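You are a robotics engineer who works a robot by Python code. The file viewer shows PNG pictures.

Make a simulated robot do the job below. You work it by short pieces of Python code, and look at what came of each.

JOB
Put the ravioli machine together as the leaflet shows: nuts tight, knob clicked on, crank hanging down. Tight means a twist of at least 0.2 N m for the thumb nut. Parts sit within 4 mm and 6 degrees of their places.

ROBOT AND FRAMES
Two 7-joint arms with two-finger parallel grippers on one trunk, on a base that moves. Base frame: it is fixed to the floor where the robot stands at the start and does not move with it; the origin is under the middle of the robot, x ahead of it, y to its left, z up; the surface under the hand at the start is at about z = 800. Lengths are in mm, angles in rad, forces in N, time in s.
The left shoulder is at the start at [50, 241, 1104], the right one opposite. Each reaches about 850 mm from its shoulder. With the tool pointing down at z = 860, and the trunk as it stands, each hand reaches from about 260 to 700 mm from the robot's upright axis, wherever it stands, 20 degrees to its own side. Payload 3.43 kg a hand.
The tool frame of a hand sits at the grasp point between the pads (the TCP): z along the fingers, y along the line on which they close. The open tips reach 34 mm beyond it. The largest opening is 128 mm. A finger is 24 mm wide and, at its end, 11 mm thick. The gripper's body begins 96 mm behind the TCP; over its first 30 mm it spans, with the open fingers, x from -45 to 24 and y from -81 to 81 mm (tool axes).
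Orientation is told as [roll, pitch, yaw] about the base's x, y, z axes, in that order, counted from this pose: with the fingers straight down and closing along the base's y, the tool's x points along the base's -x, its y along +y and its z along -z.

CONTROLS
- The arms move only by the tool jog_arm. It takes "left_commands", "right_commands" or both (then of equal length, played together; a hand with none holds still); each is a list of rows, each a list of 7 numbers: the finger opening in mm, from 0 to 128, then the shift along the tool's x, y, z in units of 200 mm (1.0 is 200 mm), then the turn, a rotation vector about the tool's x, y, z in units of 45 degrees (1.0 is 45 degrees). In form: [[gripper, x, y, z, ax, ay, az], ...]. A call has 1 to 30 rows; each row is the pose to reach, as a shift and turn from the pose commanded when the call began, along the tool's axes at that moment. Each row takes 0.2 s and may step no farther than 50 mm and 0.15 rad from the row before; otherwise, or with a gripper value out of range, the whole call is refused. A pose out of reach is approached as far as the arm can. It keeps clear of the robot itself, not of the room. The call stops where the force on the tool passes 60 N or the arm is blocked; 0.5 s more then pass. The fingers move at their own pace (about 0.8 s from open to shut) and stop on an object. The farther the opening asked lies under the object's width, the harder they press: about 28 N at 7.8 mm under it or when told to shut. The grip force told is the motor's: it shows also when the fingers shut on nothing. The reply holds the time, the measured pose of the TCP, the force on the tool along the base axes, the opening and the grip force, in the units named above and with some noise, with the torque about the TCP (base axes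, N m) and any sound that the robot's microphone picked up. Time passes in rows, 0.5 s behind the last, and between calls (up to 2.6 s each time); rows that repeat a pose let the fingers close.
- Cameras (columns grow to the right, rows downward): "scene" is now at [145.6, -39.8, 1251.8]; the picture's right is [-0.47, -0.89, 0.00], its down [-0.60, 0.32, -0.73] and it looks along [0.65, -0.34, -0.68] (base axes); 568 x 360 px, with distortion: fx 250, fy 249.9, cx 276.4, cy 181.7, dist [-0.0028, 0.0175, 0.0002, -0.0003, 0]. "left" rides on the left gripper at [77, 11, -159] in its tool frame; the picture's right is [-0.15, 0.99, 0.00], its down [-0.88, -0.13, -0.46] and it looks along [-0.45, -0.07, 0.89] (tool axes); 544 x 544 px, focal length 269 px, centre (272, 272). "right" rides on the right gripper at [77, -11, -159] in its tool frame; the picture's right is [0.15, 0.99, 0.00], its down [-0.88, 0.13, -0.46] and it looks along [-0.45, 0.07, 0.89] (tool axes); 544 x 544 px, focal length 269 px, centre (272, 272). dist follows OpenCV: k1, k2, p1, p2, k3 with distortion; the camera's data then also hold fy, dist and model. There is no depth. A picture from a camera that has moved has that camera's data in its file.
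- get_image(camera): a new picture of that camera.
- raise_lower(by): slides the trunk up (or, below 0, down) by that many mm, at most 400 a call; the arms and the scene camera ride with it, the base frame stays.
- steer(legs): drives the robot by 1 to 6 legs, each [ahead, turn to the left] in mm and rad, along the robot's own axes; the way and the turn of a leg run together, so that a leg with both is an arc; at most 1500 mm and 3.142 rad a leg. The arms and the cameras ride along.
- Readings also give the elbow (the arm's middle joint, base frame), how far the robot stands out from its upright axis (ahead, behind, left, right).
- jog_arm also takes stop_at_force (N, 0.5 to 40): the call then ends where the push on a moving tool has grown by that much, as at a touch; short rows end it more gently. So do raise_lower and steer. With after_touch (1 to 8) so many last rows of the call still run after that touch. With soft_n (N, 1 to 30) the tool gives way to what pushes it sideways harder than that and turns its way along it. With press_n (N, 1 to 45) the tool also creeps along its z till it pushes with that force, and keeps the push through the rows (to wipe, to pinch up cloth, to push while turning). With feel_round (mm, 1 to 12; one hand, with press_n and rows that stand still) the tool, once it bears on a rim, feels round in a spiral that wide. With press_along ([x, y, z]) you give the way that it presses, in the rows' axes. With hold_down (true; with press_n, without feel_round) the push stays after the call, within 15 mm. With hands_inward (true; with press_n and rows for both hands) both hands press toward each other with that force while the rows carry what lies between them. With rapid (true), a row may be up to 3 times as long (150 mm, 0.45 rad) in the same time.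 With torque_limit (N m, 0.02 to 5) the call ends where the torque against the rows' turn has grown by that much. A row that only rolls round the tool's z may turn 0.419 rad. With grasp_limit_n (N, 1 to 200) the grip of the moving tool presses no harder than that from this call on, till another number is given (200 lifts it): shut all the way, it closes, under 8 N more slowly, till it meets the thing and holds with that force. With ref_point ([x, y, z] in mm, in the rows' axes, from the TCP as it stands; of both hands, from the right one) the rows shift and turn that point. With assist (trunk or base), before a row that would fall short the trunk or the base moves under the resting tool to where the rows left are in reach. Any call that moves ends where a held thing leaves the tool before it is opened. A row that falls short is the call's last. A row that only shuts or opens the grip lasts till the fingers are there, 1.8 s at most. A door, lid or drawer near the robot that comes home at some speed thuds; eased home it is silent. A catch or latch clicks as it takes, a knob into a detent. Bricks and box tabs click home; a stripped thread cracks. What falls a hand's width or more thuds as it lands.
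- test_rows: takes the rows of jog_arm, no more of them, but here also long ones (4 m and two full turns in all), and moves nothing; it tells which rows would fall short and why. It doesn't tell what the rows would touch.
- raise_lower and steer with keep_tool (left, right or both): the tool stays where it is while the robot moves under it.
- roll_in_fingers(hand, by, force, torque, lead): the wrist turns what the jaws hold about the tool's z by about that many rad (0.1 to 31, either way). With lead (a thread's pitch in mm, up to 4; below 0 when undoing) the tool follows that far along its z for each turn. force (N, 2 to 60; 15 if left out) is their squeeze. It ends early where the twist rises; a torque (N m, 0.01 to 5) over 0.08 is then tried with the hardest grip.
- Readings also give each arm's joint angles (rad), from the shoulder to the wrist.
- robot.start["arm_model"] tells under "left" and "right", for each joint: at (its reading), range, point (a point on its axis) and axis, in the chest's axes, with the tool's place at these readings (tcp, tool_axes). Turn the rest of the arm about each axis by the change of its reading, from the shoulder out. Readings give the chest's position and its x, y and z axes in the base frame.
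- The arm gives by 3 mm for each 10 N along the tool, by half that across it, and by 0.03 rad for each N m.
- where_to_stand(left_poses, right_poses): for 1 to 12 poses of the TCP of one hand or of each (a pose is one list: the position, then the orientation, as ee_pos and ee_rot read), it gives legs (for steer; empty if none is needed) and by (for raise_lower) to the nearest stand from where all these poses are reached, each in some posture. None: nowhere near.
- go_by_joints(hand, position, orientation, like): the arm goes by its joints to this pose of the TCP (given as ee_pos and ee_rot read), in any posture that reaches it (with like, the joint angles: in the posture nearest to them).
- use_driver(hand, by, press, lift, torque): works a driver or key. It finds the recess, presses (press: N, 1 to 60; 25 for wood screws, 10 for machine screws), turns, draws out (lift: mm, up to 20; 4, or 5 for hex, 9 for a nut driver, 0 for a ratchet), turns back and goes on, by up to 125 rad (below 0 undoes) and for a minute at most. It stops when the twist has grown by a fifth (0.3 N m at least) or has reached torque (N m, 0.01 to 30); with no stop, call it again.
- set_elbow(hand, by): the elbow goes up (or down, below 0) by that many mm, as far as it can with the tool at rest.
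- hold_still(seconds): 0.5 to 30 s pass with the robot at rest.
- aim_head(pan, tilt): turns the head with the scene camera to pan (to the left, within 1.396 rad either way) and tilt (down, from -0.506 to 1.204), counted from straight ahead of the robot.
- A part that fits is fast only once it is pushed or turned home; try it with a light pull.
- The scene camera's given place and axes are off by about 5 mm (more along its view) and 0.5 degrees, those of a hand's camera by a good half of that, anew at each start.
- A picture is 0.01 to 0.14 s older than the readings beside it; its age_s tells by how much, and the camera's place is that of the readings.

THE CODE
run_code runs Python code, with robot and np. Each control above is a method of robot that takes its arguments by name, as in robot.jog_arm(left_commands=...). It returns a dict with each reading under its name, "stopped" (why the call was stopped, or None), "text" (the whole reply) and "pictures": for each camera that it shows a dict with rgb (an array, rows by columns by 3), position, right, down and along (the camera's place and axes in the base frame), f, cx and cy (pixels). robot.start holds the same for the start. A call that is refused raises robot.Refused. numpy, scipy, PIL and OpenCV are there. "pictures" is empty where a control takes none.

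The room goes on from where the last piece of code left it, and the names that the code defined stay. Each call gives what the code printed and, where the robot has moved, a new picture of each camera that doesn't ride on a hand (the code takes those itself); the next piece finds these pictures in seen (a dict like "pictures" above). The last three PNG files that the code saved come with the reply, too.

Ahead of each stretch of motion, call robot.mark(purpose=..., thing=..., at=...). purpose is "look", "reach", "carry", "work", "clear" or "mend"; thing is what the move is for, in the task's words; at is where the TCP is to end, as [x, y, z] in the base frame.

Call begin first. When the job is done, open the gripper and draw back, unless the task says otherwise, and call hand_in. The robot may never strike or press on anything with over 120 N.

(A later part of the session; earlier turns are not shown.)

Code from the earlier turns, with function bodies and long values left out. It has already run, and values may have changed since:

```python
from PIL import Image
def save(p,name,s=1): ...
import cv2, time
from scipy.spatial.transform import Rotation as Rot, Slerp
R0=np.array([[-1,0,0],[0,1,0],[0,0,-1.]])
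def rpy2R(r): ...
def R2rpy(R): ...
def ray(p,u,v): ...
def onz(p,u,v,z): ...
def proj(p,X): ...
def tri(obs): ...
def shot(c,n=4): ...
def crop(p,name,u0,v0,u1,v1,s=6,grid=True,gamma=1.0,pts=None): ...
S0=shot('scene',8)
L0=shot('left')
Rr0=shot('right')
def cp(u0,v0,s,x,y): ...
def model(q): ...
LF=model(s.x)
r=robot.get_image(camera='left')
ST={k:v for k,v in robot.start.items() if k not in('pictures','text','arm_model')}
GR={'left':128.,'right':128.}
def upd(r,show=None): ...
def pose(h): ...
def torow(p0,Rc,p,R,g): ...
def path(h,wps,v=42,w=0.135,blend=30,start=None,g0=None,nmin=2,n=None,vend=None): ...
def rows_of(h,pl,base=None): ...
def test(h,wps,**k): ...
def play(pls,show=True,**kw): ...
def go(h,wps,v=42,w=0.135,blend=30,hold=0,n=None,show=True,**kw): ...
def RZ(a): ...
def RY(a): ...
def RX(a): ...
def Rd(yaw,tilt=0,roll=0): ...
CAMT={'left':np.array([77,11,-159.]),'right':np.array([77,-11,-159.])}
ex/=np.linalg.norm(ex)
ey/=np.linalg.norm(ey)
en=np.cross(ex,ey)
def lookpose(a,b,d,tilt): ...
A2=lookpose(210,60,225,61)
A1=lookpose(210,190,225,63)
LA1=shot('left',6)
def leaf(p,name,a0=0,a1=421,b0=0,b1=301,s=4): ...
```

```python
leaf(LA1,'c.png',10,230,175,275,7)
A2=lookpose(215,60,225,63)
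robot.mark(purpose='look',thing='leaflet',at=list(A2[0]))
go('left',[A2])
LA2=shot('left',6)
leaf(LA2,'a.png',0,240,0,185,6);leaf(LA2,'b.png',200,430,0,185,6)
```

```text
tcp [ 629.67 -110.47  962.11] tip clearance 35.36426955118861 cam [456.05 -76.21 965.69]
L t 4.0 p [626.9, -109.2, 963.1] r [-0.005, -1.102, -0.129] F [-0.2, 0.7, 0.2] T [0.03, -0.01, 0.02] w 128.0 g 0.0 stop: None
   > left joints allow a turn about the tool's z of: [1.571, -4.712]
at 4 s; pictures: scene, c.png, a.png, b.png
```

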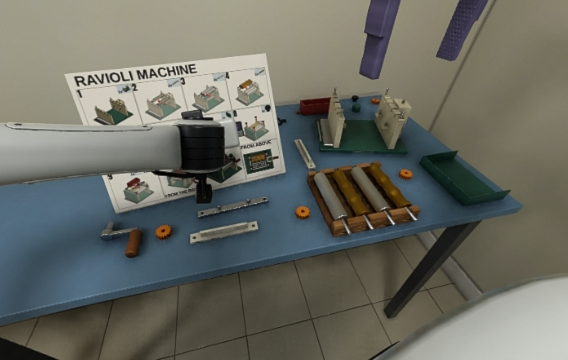

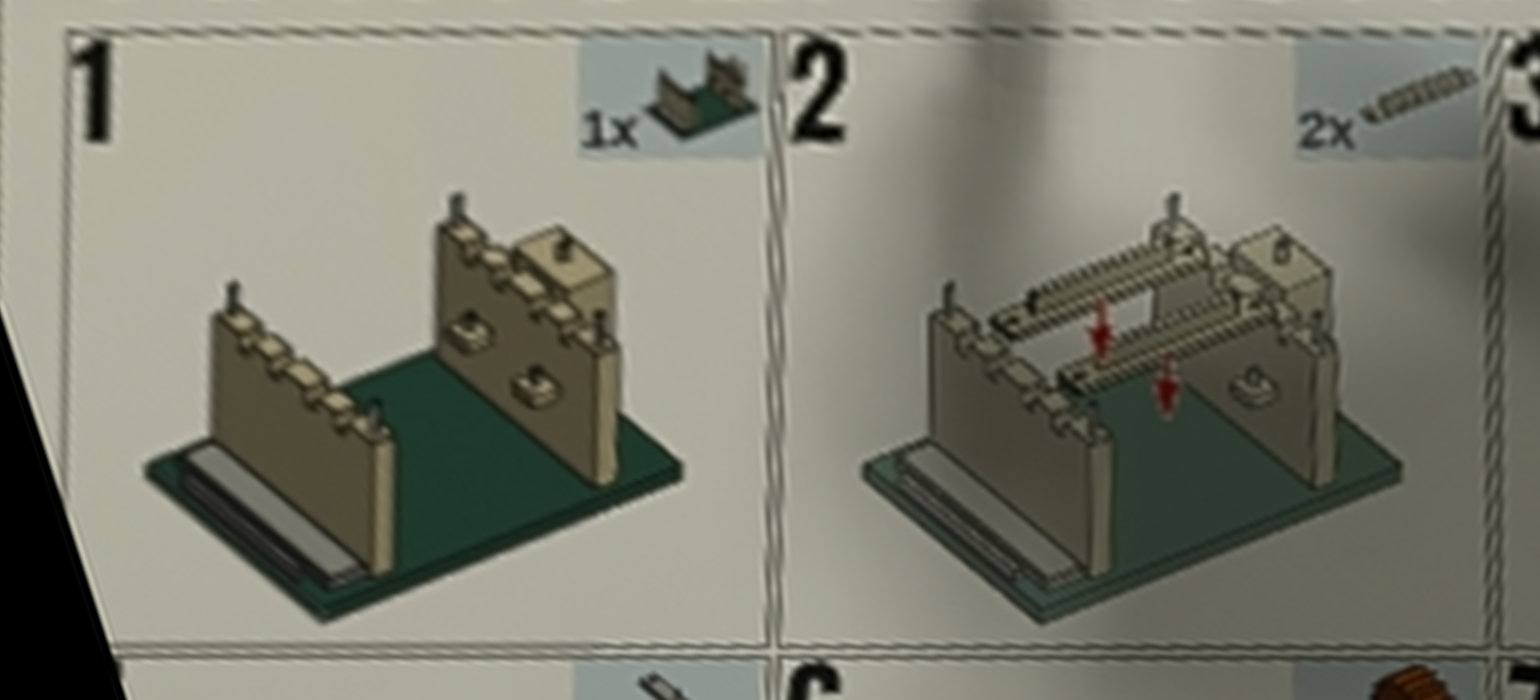

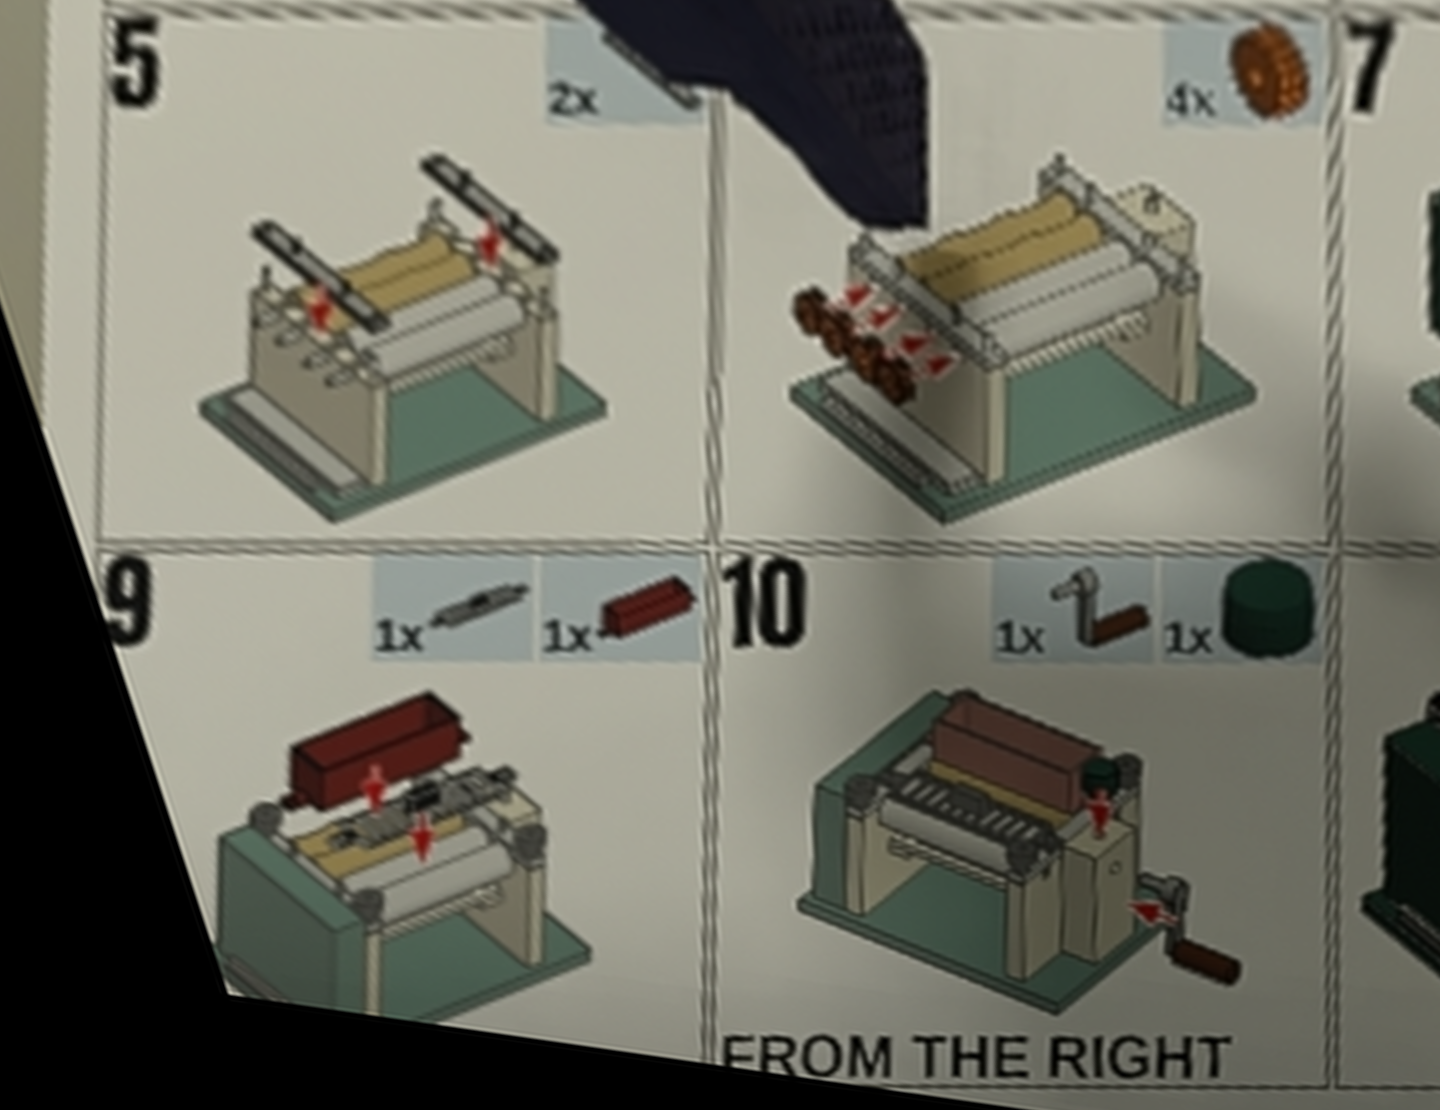

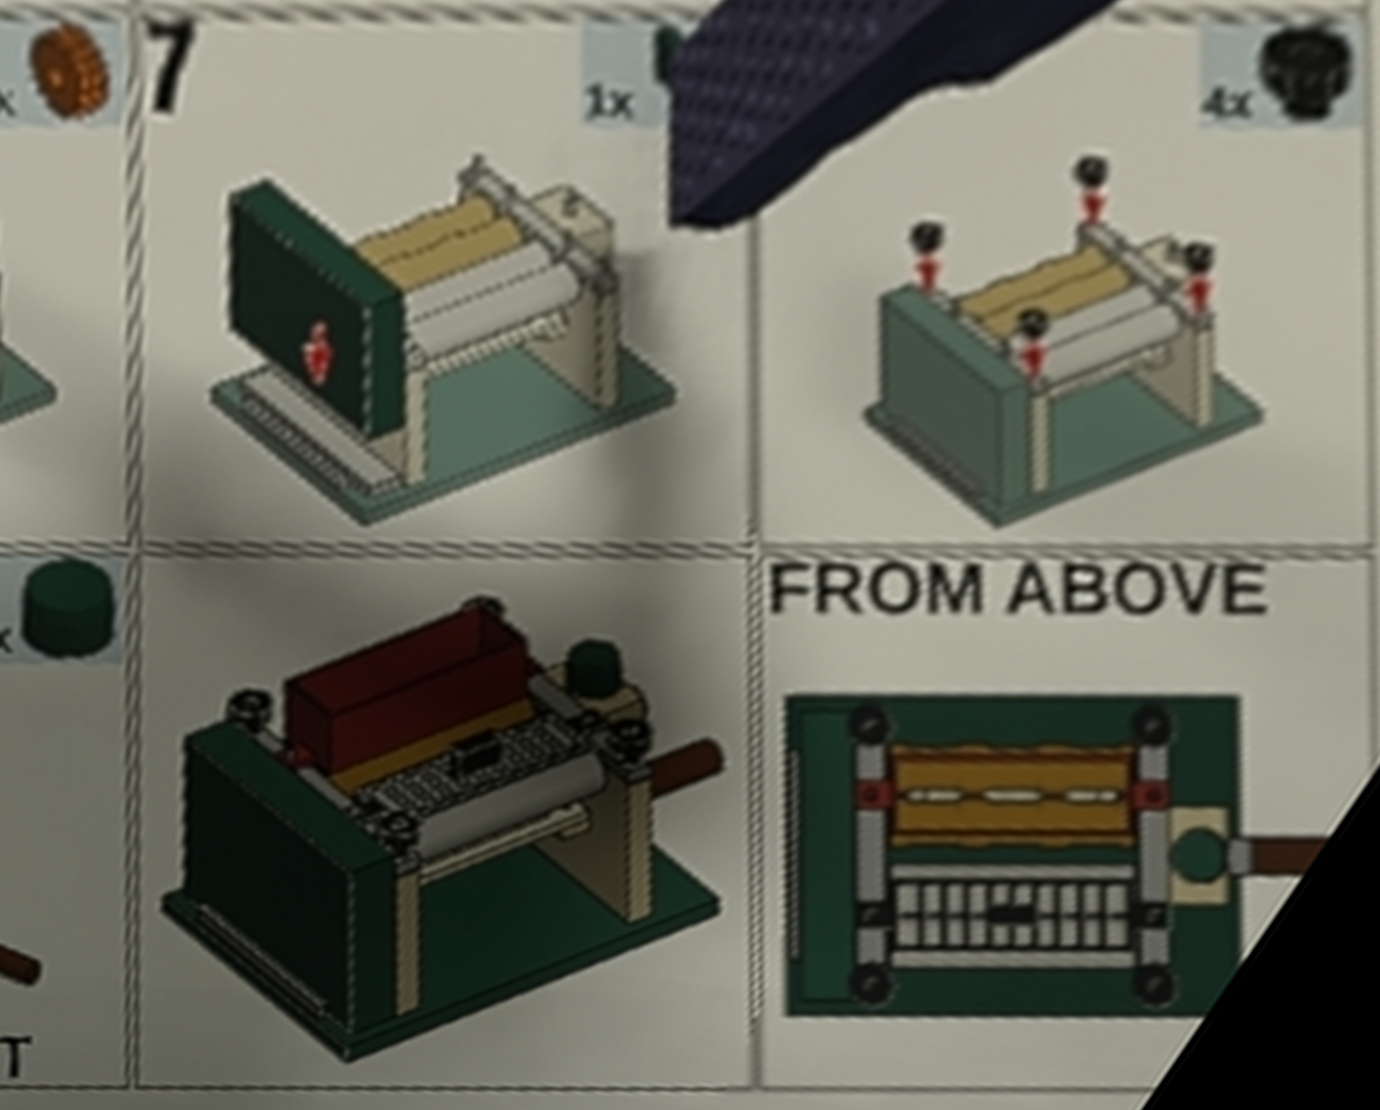

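```python
for n,(u,v) in dict(leg=(1172,950),sk1=(1245,705),sk2=(1400,900)).items(): print(n,onz(S0,u/3,v/3,0))
for (u,v) in [(470,25),(490,45),(520,60),(540,65),(415,50),(440,90)]:
    o,d=ray(Rr0,u,v); print((u,v),[o+d*(y-o[1])/d[1] for y in(-150,-100,0,100)])
print(ST['stands out'],ST['chest position'],ST['trunk travel left (down, up)'],ST['left_joint angles'])
leaf(LA2,'a.png',310,430,0,95,13);leaf(LA2,'b.png',210,330,0,95,13);leaf(LA2,'c.png',110,230,0,95,13)
```

```text
leg [ 271.96 -705.35    0.  ]
sk1 [  533.28 -1177.97     0.  ]
sk2 [  159.34 -1087.9      0.  ]
(470, 25) [array([ 136.91, -150.  ,  913.7 ]), array([ 102.3 , -100.  ,  817.02]), array([ 33.07,   0.  , 623.64]), array([-36.15, 100.  , 430.27])]
(490, 45) [array([ 168.84, -150.  ,  969.08]), array([ 141.63, -100.  ,  885.22]), array([ 87.2 ,   0.  , 717.51]), array([ 32.77, 100.  , 549.79])]
(520, 60) [array([ 192.69, -150.  , 1023.88]), array([ 171.  , -100.  ,  952.72]), array([127.63,   0.  , 810.4 ]), array([ 84.25, 100.  , 668.09])]
(540, 65) [array([ 201.41, -150.  , 1050.3 ]), array([ 181.75, -100.  ,  985.26]), array([142.41,   0.  , 855.19]), array([103.07, 100.  , 725.11])]
(415, 50) [array([ 128.04, -150.  ,  768.9 ]), array([  91.38, -100.  ,  638.67]), array([ 18.04,   0.  , 378.2 ]), array([-55.29, 100.  , 117.73])]
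(440, 90) [array([ 200.05, -150.  ,  898.16]), array([ 180.06, -100.  ,  797.87]), array([140.09,   0.  , 597.3 ]), array([100.12, 100.  , 396.72])]
[673.0, 280.0, 296.0, 542.0] [-1.0, 0.0, 1103.0] [-275.0, 126.0] [1.812, -0.096, -1.967, 1.403, -2.449, 1.141, -1.367]
at 4 s; pictures: a.png, b.png, c.png
```

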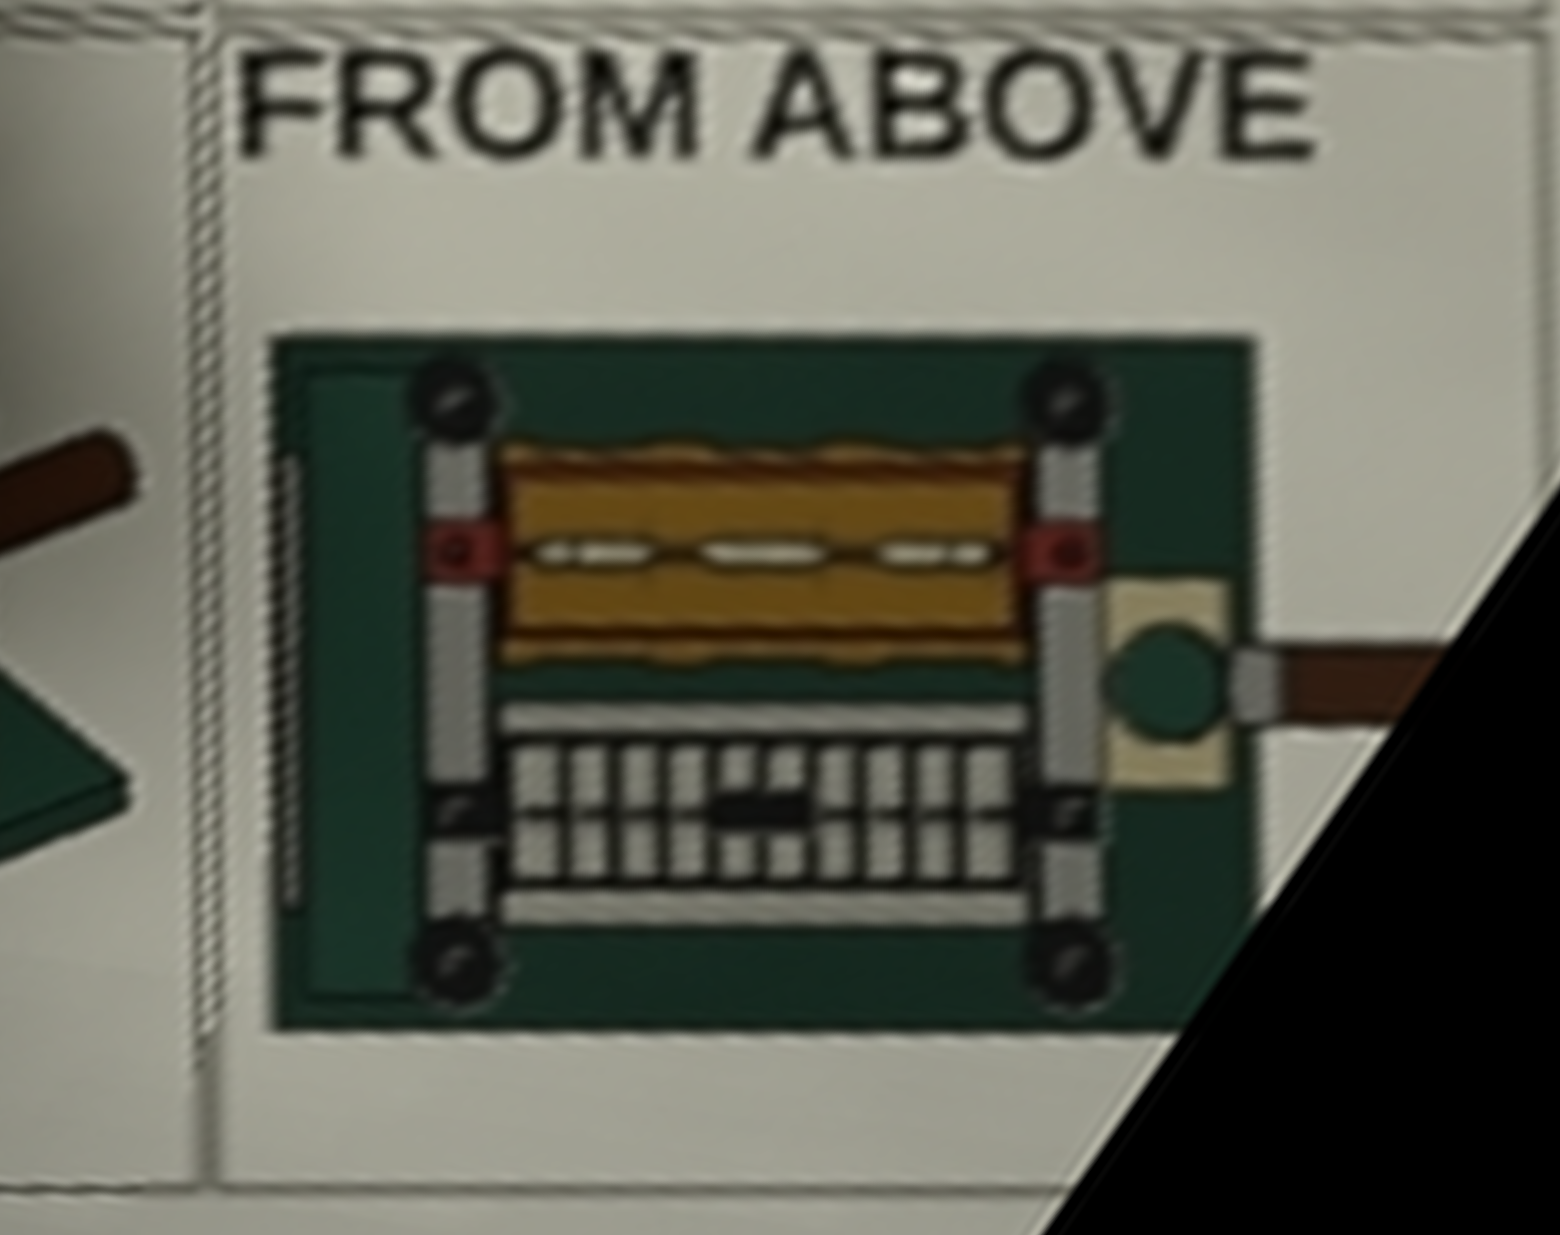

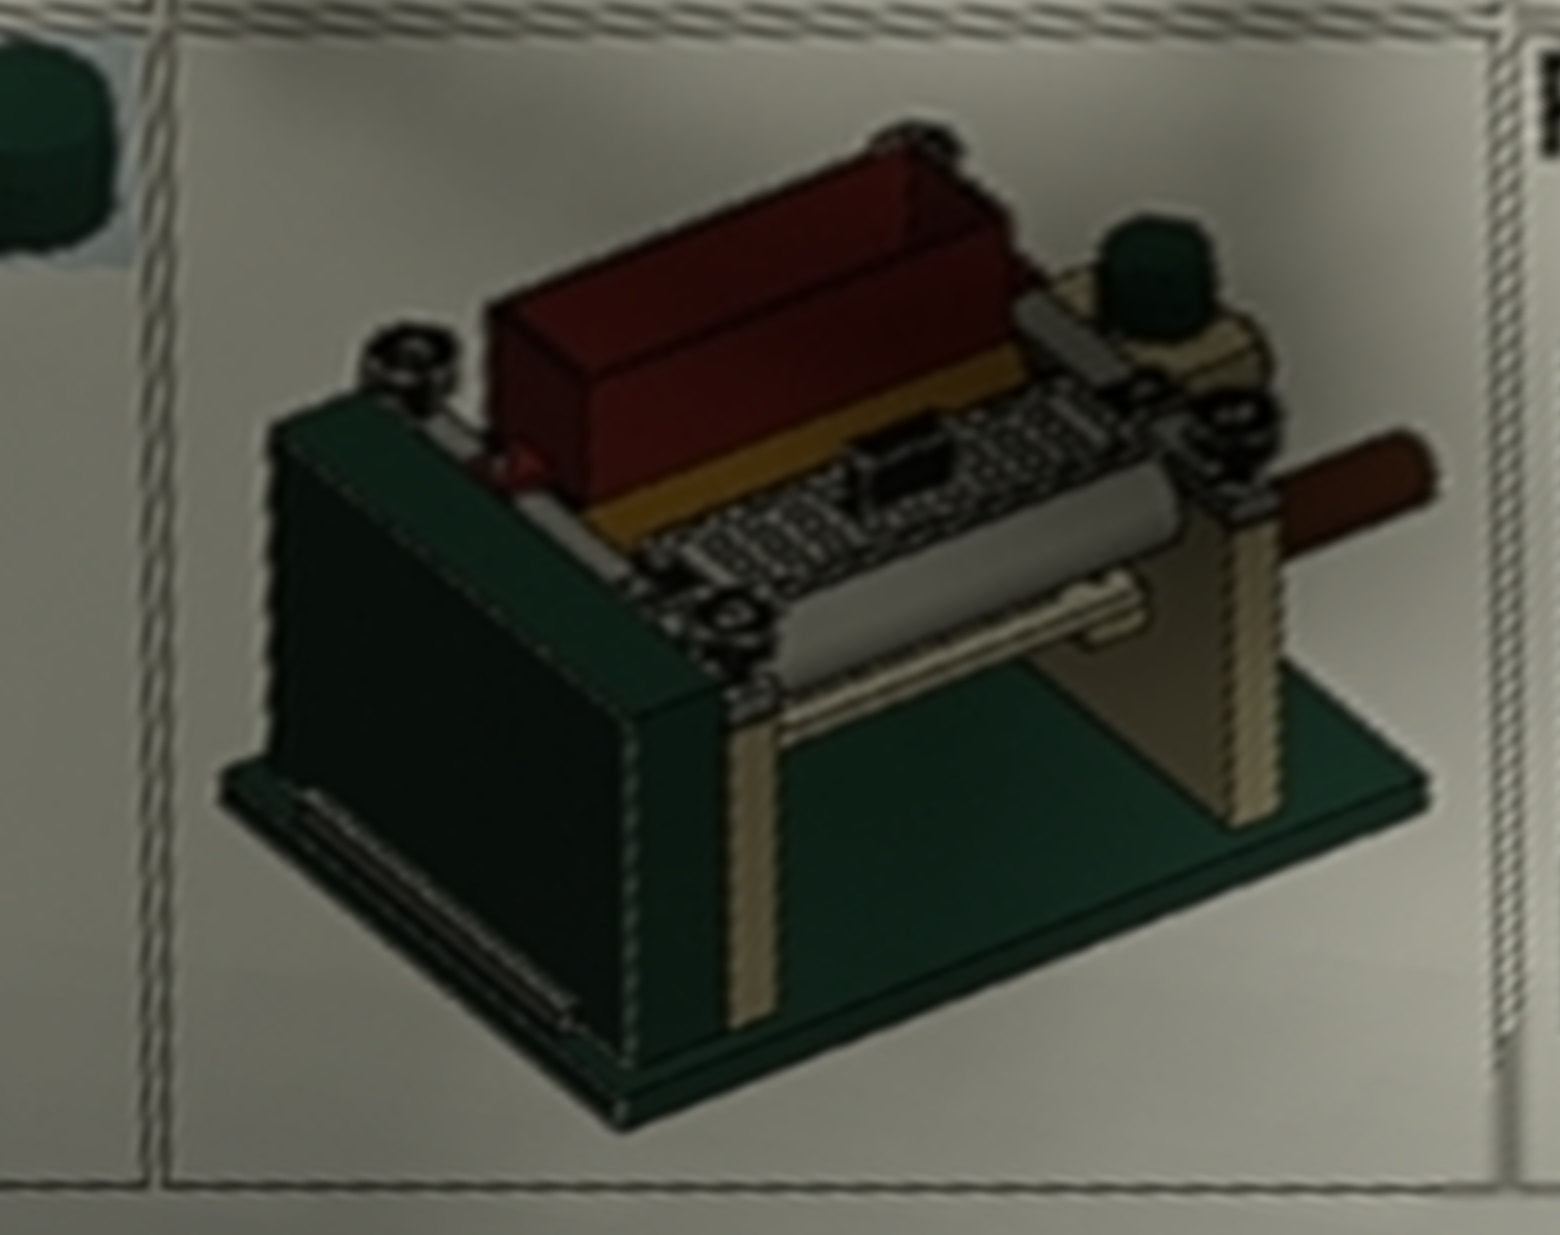

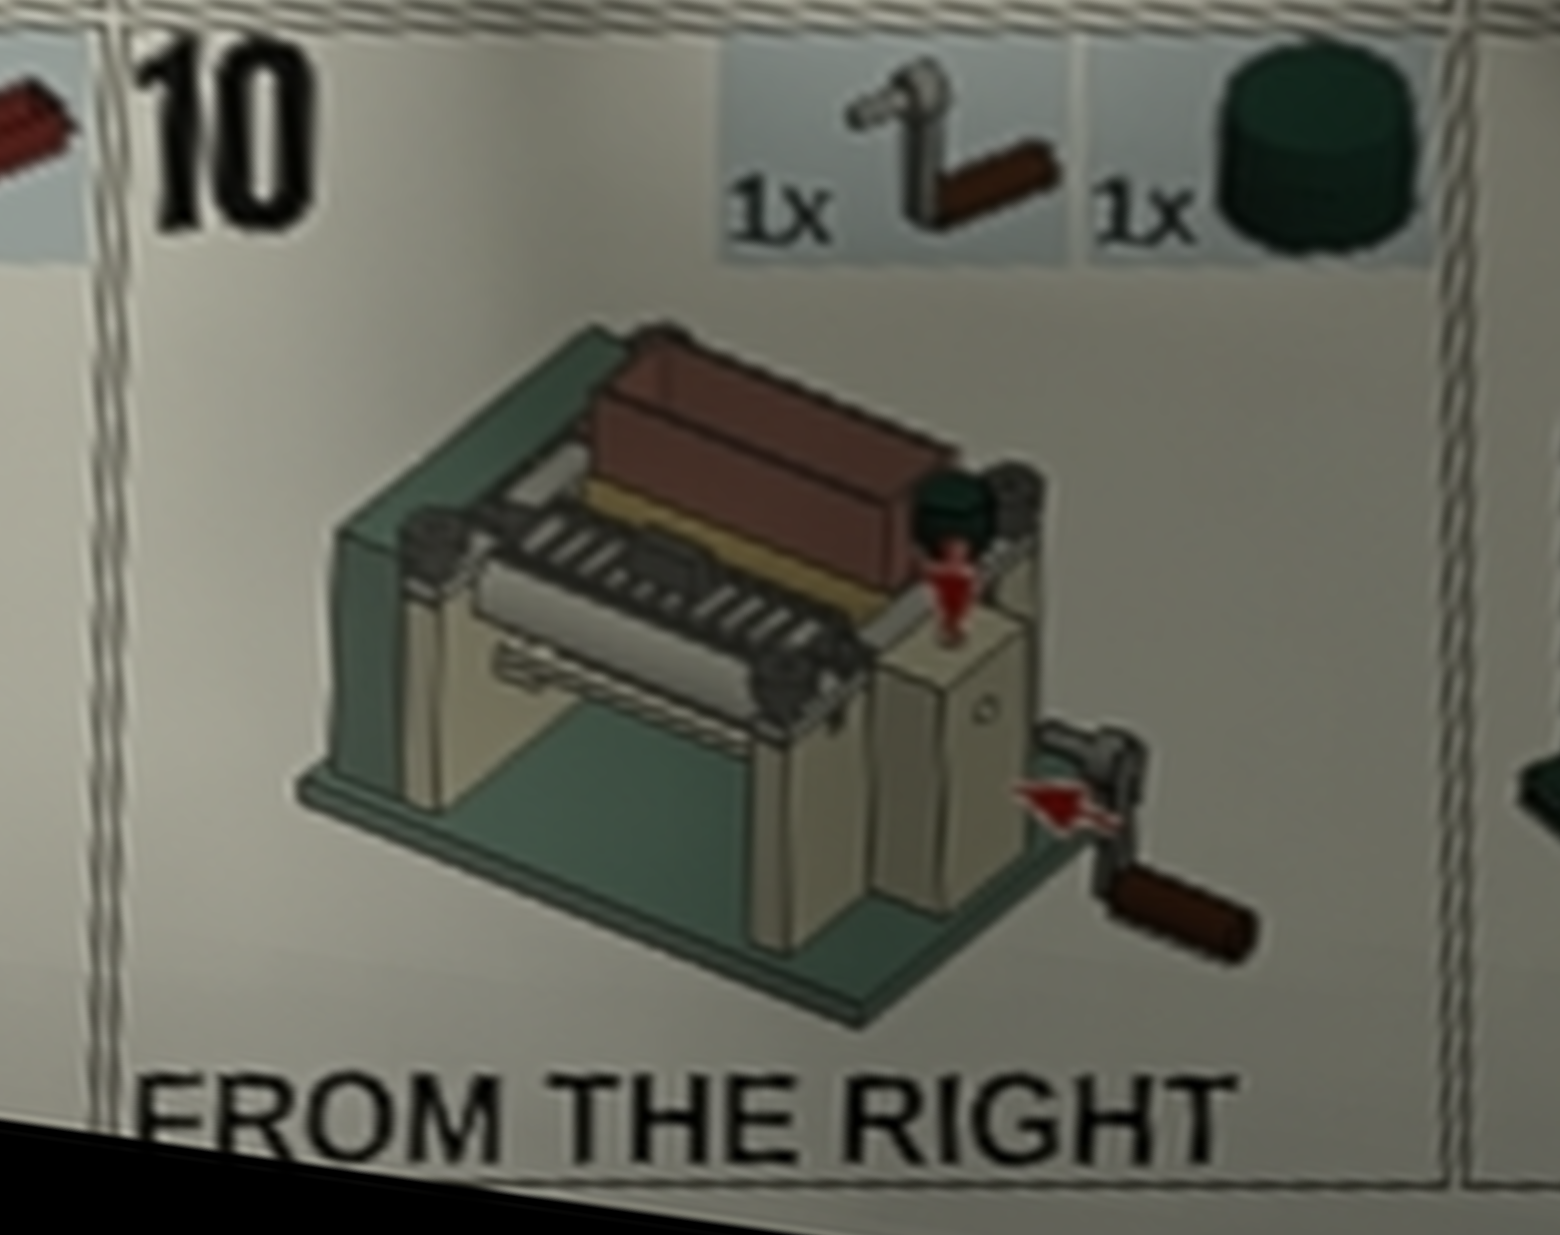

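```python
AM=robot.start['arm_model']
def fk(h,q,full=False):
    m=AM[h]; R=np.eye(3); t=np.zeros(3); pts=[];axs=[]
    for i in range(7):
        a=np.array(m['axis'][i]);a=a/np.linalg.norm(a); c=np.array(m['point'][i])
        pts.append(R@c+t); axs.append(R@a)
        Ri=Rot.from_rotvec(a*(q[i]-m['at'][i])).as_matrix()
        t=R@(c-Ri@c)+t; R=R@Ri
    p=R@np.array(m['tcp'])+t; Rt=R@Rot.from_matrix(np.array(m['tool_axes']).T).as_matrix()
    return (p,Rt,np.array(pts),np.array(axs)) if full else (p,Rt)
def chest(): return np.array(ST['chest position'],float),np.array(ST['chest axes'],float).T
cpos,cR=chest(); p,R=fk('left',ST['left_joint angles']); print(cR@p+cpos,R2rpy(cR@R),ST['left_ee_pos'],ST['left_ee_rot'])
def W(l): return [list(map(float,p))+list(map(float,R2rpy(R))) for p,R in l]
studs=[((668,-710,950),Rd(-30)),((749,-572,950),Rd(-30)),((621,-497,950),Rd(-30)),((540,-635,950),Rd(-30))]
print(robot.where_to_stand(right_poses=W(studs))['text'])
print(robot.where_to_stand(right_poses=W(studs),left_poses=W(studs[1:3]))['text'])
print(robot.where_to_stand(right_poses=W(studs+[((858,-775,845),Rd(-30)),((810,-840,840),Rd(-30))]))['text'])
print(robot.where_to_stand(left_poses=W([((900,-350,845),Rd(-30))]))['text'])
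print(robot.where_to_stand(left_poses=W([((950,-350,845),Rd(-30))]),right_poses=W([((858,-775,845),Rd(-30))]))['text'])
```

```text
[ 626.84 -110.42  963.28] [-0.   -1.1  -0.13] [626.9, -109.2, 963.1] [-0.005, -1.102, -0.129]
legs: [[0.0, -0.983], [270.4, 0.0], [0.0, 1.244]]
by: 0.0
legs: None
by: None
legs: None
by: None
legs: [[0.0, -0.785], [212.1, 0.0], [0.0, -0.785]]
by: 0.0
legs: None
by: None
at 4 s; pictures: scene
```

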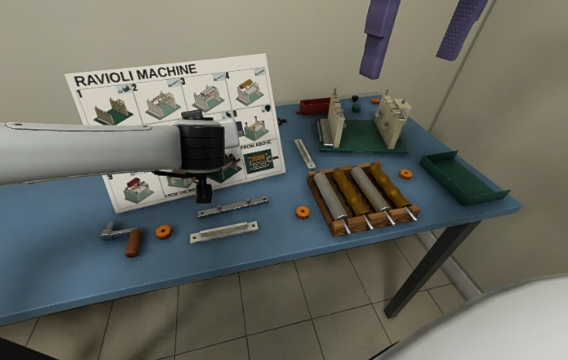

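```python
def ik(h,p,R,q0,base=None,it=60,wq=0.0):
    if base is None: cpos,cR=chest()
    else: cpos,cR=np.array([base[0],base[1],base[3] if len(base)>3 else 1103.]),RZ(base[2])
    pl=cR.T@(np.array(p,float)-cpos); Rl=cR.T@R
    rg=np.array(AM[h]['range']); lo,hi=rg[:,0]+.04,rg[:,1]-.04
    q=np.clip(np.array(q0,float),lo,hi); mid=(lo+hi)/2
    for k in range(it):
        pp,RR,pts,ax=fk(h,q,True)
        e=np.r_[(pl-pp)/300,Rot.from_matrix(Rl@RR.T).as_rotvec()]
        if np.linalg.norm(e)<2e-4: break
        J=np.r_[np.cross(ax,pp-pts).T/300,ax.T]
        act=np.ones(7)
        for _ in range(3):
            Ja=J*act; dq=Ja.T@np.linalg.solve(Ja@Ja.T+1e-3*np.eye(6),e)
            bad=((q<=lo+1e-6)&(dq<0))|((q>=hi-1e-6)&(dq>0))
            if not bad.any(): break
            act[bad]=0
        dq*=min(1,.4/np.abs(dq).max()); q=np.clip(q+dq,lo,hi)
    return q,np.linalg.norm(e[:3])*300,np.linalg.norm(e[3:])
pts={}
for n,(u,v,z) in dict(scr1=(672,697,808),scr2=(915,462,808),cap=(700,620,806),r1=(992,588,840),r2=(1050,575,840),r3=(1110,566,840),r4=(1170,555,840),cover=(1390,540,805),g3=(1218,520,812),g2=(908,634,812),g1=(490,692,812),crank=(402,728,812),hopL=(905,345,800),hopR=(985,338,800),g4=(1126,299,812),nut=(1065,291,818),knob=(1068,317,822)).items():
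    pts[n]=onz(S0,u/3-.33,v/3-.33,z); print(n,pts[n])
for (x,y,hd) in [(136,-273,10),(150,-225,15),(120,-330,10),(120,-330,25),(160,-330,10),(160,-330,0),(170,-280,10)]:
    sh=np.array([x,y,1103])+RZ(hd)@[50,-241,0]; shl=np.array([x,y,1103])+RZ(hd)@[50,241,0]
    print((x,y,hd),'edge',round(406-.968*x+.252*y),{n:int(np.linalg.norm(p+[0,0,260]-sh)) for n,p in pts.items()},[int(np.linalg.norm(np.array(s[0])+[0,0,236]-sh)) for s in studs],[int(np.linalg.norm(np.array(s[0])+[0,0,236]-shl)) for s in studs])
```

```text
scr1 [478.62 -87.58 808.  ]
scr2 [ 634.   -391.03  808.  ]
cap [ 539.75 -131.34  806.  ]
r1 [ 436.93 -331.74  840.  ]
r2 [ 427.34 -379.78  840.  ]
r3 [ 413.28 -427.79  840.  ]
r4 [ 400.56 -478.72  840.  ]
cover [ 346.86 -700.4   805.  ]
g3 [ 431.  -580.6  812. ]
g2 [ 447.22 -265.52  812.  ]
g1 [539.94  25.71 812.  ]
crank [536.98  83.55 812.  ]
hopL [ 852.47 -516.18  800.  ]
hopR [ 821.12 -614.59  800.  ]
g4 [ 803.78 -829.05  812.  ]
nut [ 850.77 -763.94  818.  ]
knob [ 784.46 -710.79  822.  ]
(136, -273, 10) edge 206 {'scr1': 485, 'scr2': 423, 'cap': 486, 'r1': 270, 'r2': 234, 'r3': 200, 'r4': 175, 'cover': 235, 'g3': 220, 'g2': 324, 'g1': 613, 'crank': 662, 'hopL': 627, 'hopR': 606, 'g4': 663, 'nut': 677, 'knob': 595} [494, 533, 402, 350] [865, 818, 675, 730]
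(150, -225, 15) edge 204 {'scr1': 419, 'scr2': 378, 'cap': 421, 'r1': 209, 'r2': 178, 'r3': 153, 'r4': 143, 'cover': 272, 'g3': 220, 'g2': 260, 'g1': 548, 'crank': 597, 'hopL': 597, 'hopR': 587, 'g4': 665, 'nut': 671, 'knob': 587} [493, 511, 373, 347] [907, 856, 714, 774]
(120, -330, 10) edge 207 {'scr1': 542, 'scr2': 456, 'cap': 540, 'r1': 320, 'r2': 280, 'r3': 240, 'r4': 205, 'cover': 199, 'g3': 223, 'g2': 377, 'g1': 671, 'crank': 720, 'hopL': 644, 'hopR': 614, 'g4': 652, 'nut': 672, 'knob': 593} [488, 544, 422, 347] [831, 794, 648, 693]
(120, -330, 25) edge 207 {'scr1': 489, 'scr2': 392, 'cap': 482, 'r1': 258, 'r2': 217, 'r3': 176, 'r4': 141, 'cover': 194, 'g3': 175, 'g2': 319, 'g1': 617, 'crank': 668, 'hopL': 586, 'hopR': 562, 'g4': 616, 'nut': 630, 'knob': 549} [448, 490, 364, 304] [869, 841, 694, 728]
(160, -330, 10) edge 168 {'scr1': 524, 'scr2': 419, 'cap': 517, 'r1': 293, 'r2': 251, 'r3': 208, 'r4': 169, 'cover': 175, 'g3': 183, 'g2': 354, 'g1': 652, 'crank': 703, 'hopL': 604, 'hopR': 574, 'g4': 616, 'nut': 634, 'knob': 555} [451, 504, 384, 310] [805, 763, 619, 670]
(160, -330, 0) edge 168 {'scr1': 554, 'scr2': 461, 'cap': 550, 'r1': 329, 'r2': 289, 'r3': 248, 'r4': 211, 'cover': 192, 'g3': 223, 'g2': 388, 'g1': 682, 'crank': 732, 'hopL': 646, 'hopR': 614, 'g4': 648, 'nut': 669, 'knob': 591} [485, 545, 425, 346] [776, 728, 585, 643]
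(170, -280, 10) edge 171 {'scr1': 475, 'scr2': 392, 'cap': 470, 'r1': 249, 'r2': 210, 'r3': 172, 'r4': 142, 'cover': 213, 'g3': 187, 'g2': 307, 'g1': 603, 'crank': 654, 'hopL': 592, 'hopR': 571, 'g4': 630, 'nut': 643, 'knob': 561} [461, 498, 369, 317] [839, 789, 646, 706]
at 4 s; pictures: none, as the robot has not moved
```

```python
T=[((500,-20,1020),Rd(-8,35)),((330,170,1060),Rd(-15,-8))]
print(test('left',T))
robot.mark(purpose='clear',thing='leaflet',at=[330,170,1060])
go('left',T)
L1=shot('left'); save(L1,'a.png',2); print(ST['stands out'],ST['left_elbow'],ST['left_joint angles'])
crop(Rr0,'b.png',300,0,544,150,6)
```

```text
every row is in reach
L t 6.7 p [331.8, 168.6, 1061.9] r [-0.006, 0.137, -0.267] F [0.4, -0.7, 0.3] T [0.0, 0.02, -0.04] w 128.0 g 0.1 stop: None
   > left joints allow a turn about the tool's z of: [0.873, -5.585]
[409.0, 280.0, 495.0, 542.0] [262.8, 434.4, 1224.4] [2.077, 0.74, -1.517, 1.953, -0.944, 1.852, -2.1]
at 7 s; pictures: scene, a.png, b.png
```

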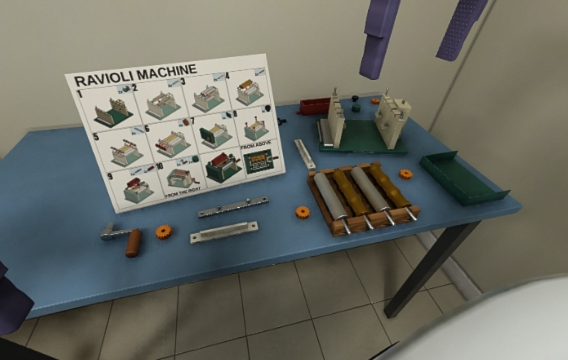

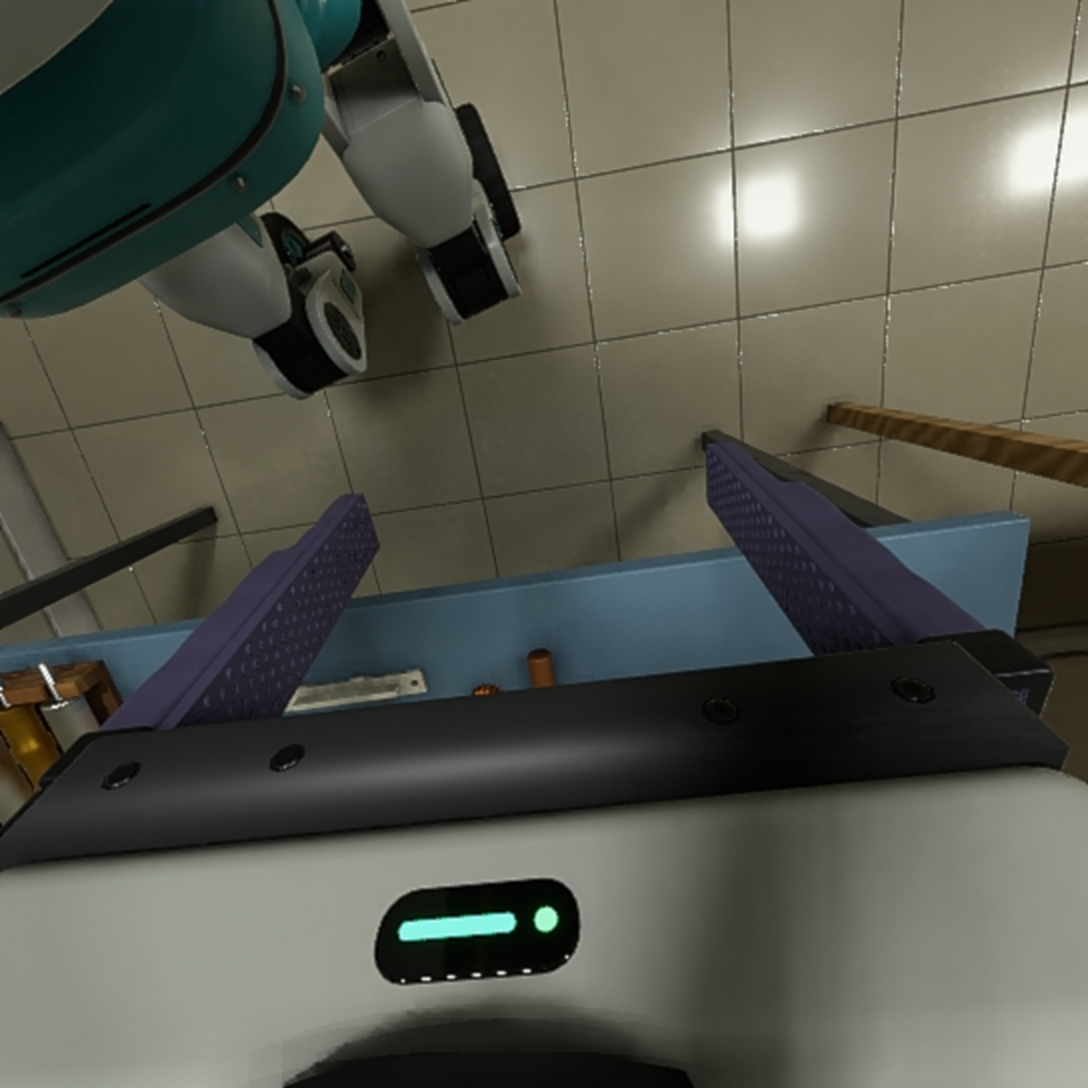

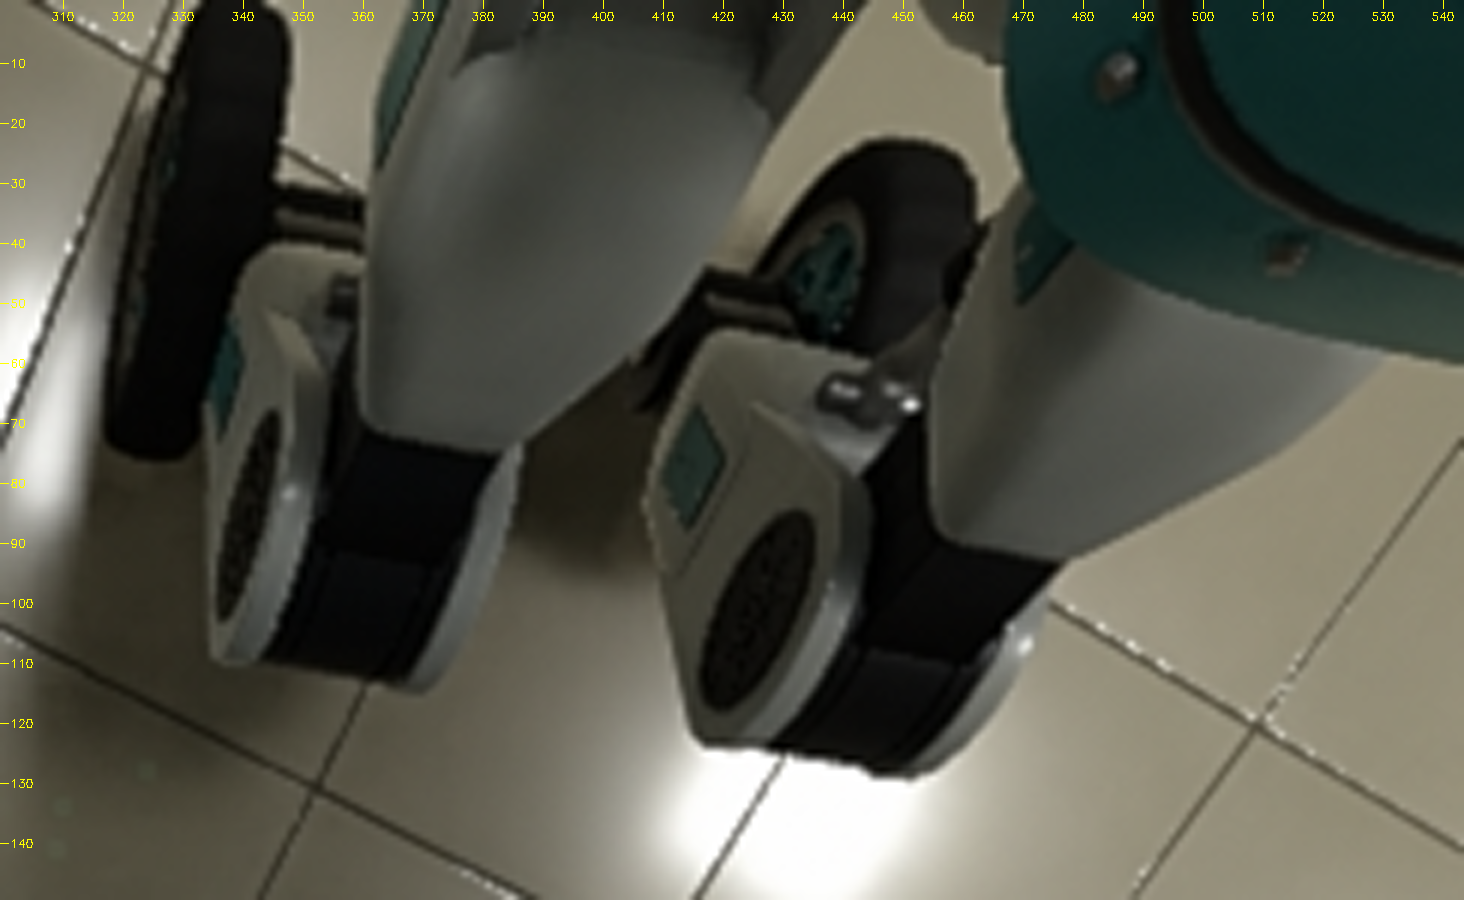

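```python
print(tri([(L1,7,155),(Rr0,513.5,42)]))
print(tri([(L1,138,169),(Rr0,374,73)]))
print(tri([(L1,221,121),(Rr0,468,91)]))
for (u,v) in [(119,91),(148,46),(161,60),(75,138),(170,60),(162,40),(200,0),(215,50),(260,115),(205,100)]:
    o,d=ray(L1,u,v); print((u,v),[o+d*(z-o[2])/d[2] for z in(1000,900,800,700)])
print(onz(L1,107,258,0),onz(L1,514,260,800),onz(L1,0,325,800),onz(L1,258,116,100))
```

```text
(array([137.96, -81.65, 901.59]), [array([1.5, 1.5]), array([ 1.3, -2. ])])
(array([ 114.89, -131.13,  497.96]), [array([-1. , -1.6]), array([-0.6,  2. ])])
(array([112.4 , 116.27, 508.63]), [array([0.3, 0.7]), array([ 0.4, -0.8])])
(119, 91) [array([ 179.99,  109.03, 1000.  ]), array([135.18,  71.91, 900.  ]), array([ 90.36,  34.8 , 800.  ]), array([ 45.55,  -2.32, 700.  ])]
(148, 46) [array([ 165.65,  143.39, 1000.  ]), array([114.55, 121.34, 900.  ]), array([ 63.46,  99.28, 800.  ]), array([ 12.36,  77.23, 700.  ])]
(161, 60) [array([ 176.4 ,  147.51, 1000.  ]), array([130.02, 127.26, 900.  ]), array([ 83.63, 107.01, 800.  ]), array([ 37.25,  86.76, 700.  ])]
(75, 138) [array([ 192.24,   59.29, 1000.  ]), array([152.8 ,   0.36, 900.  ]), array([113.35, -58.57, 800.  ]), array([  73.91, -117.5 ,  700.  ])]
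(170, 60) [array([ 179.02,  153.4 , 1000.  ]), array([133.79, 135.73, 900.  ]), array([ 88.56, 118.07, 800.  ]), array([ 43.33, 100.4 , 700.  ])]
(162, 40) [array([ 166.75,  154.23, 1000.  ]), array([116.14, 136.92, 900.  ]), array([ 65.52, 119.62, 800.  ]), array([ 14.91, 102.31, 700.  ])]
(200, 0) [array([ 158.52,  188.95, 1000.  ]), array([104.3 , 186.87, 900.  ]), array([ 50.08, 184.79, 800.  ]), array([ -4.14, 182.7 , 700.  ])]
(215, 50) [array([ 186.94,  185.42, 1000.  ]), array([145.17, 181.79, 900.  ]), array([103.41, 178.17, 800.  ]), array([ 61.65, 174.54, 700.  ])]
(260, 115) [array([ 236.13,  197.77, 1000.  ]), array([215.94, 199.56, 900.  ]), array([195.74, 201.34, 800.  ]), array([175.55, 203.13, 700.  ])]
(205, 100) [array([ 210.84,  164.57, 1000.  ]), array([179.55, 151.8 , 900.  ]), array([148.26, 139.04, 800.  ]), array([116.98, 126.27, 700.  ])]
[ 289.01 -713.88    0.  ] [551.55 494.16 800.  ] [ 313.71 -386.91  800.  ] [ 54.34 205.71 100.  ]
at 7 s; pictures: none, as the robot has not moved
```

```python
robot.mark(purpose='reach',thing='frame of the ravioli machine',at=[528,-653,1172])
upd(robot.steer(legs=[[0,-np.pi/2],[207,0],[205.6,1.658]]),'both')
print(ST['robot x, y, heading'],ST['chest position'],ST['chest axes'])
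S1=shot('scene',8); R1=shot('right'); L2=shot('left')
save(S1,'a.png',3); save(R1,'b.png',2)
```

```text
L t 16.2 p [447.3, -128.8, 1061.0] r [-0.004, 0.14, -0.161] F [0.7, -0.6, -0.4] T [0.01, 0.01, 0.0] w 128.0 g 0.1 stop: None
R t 16.2 p [528.1, -648.7, 1172.0] r [0.0, -0.001, 0.094] F [-0.2, 0.1, 0.1] T [-0.01, -0.06, 0.03] w 127.9 g 0.2 stop: None
   > cut short: leg 3
[130.7, -327.3, 0.1] [133.7, -329.4, 1104.3] [[0.9954, 0.0958, 0.0002], [-0.0958, 0.9954, 0.0], [-0.0002, -0.0001, 1.0]]
at 16 s; pictures: scene, a.png, b.png
```

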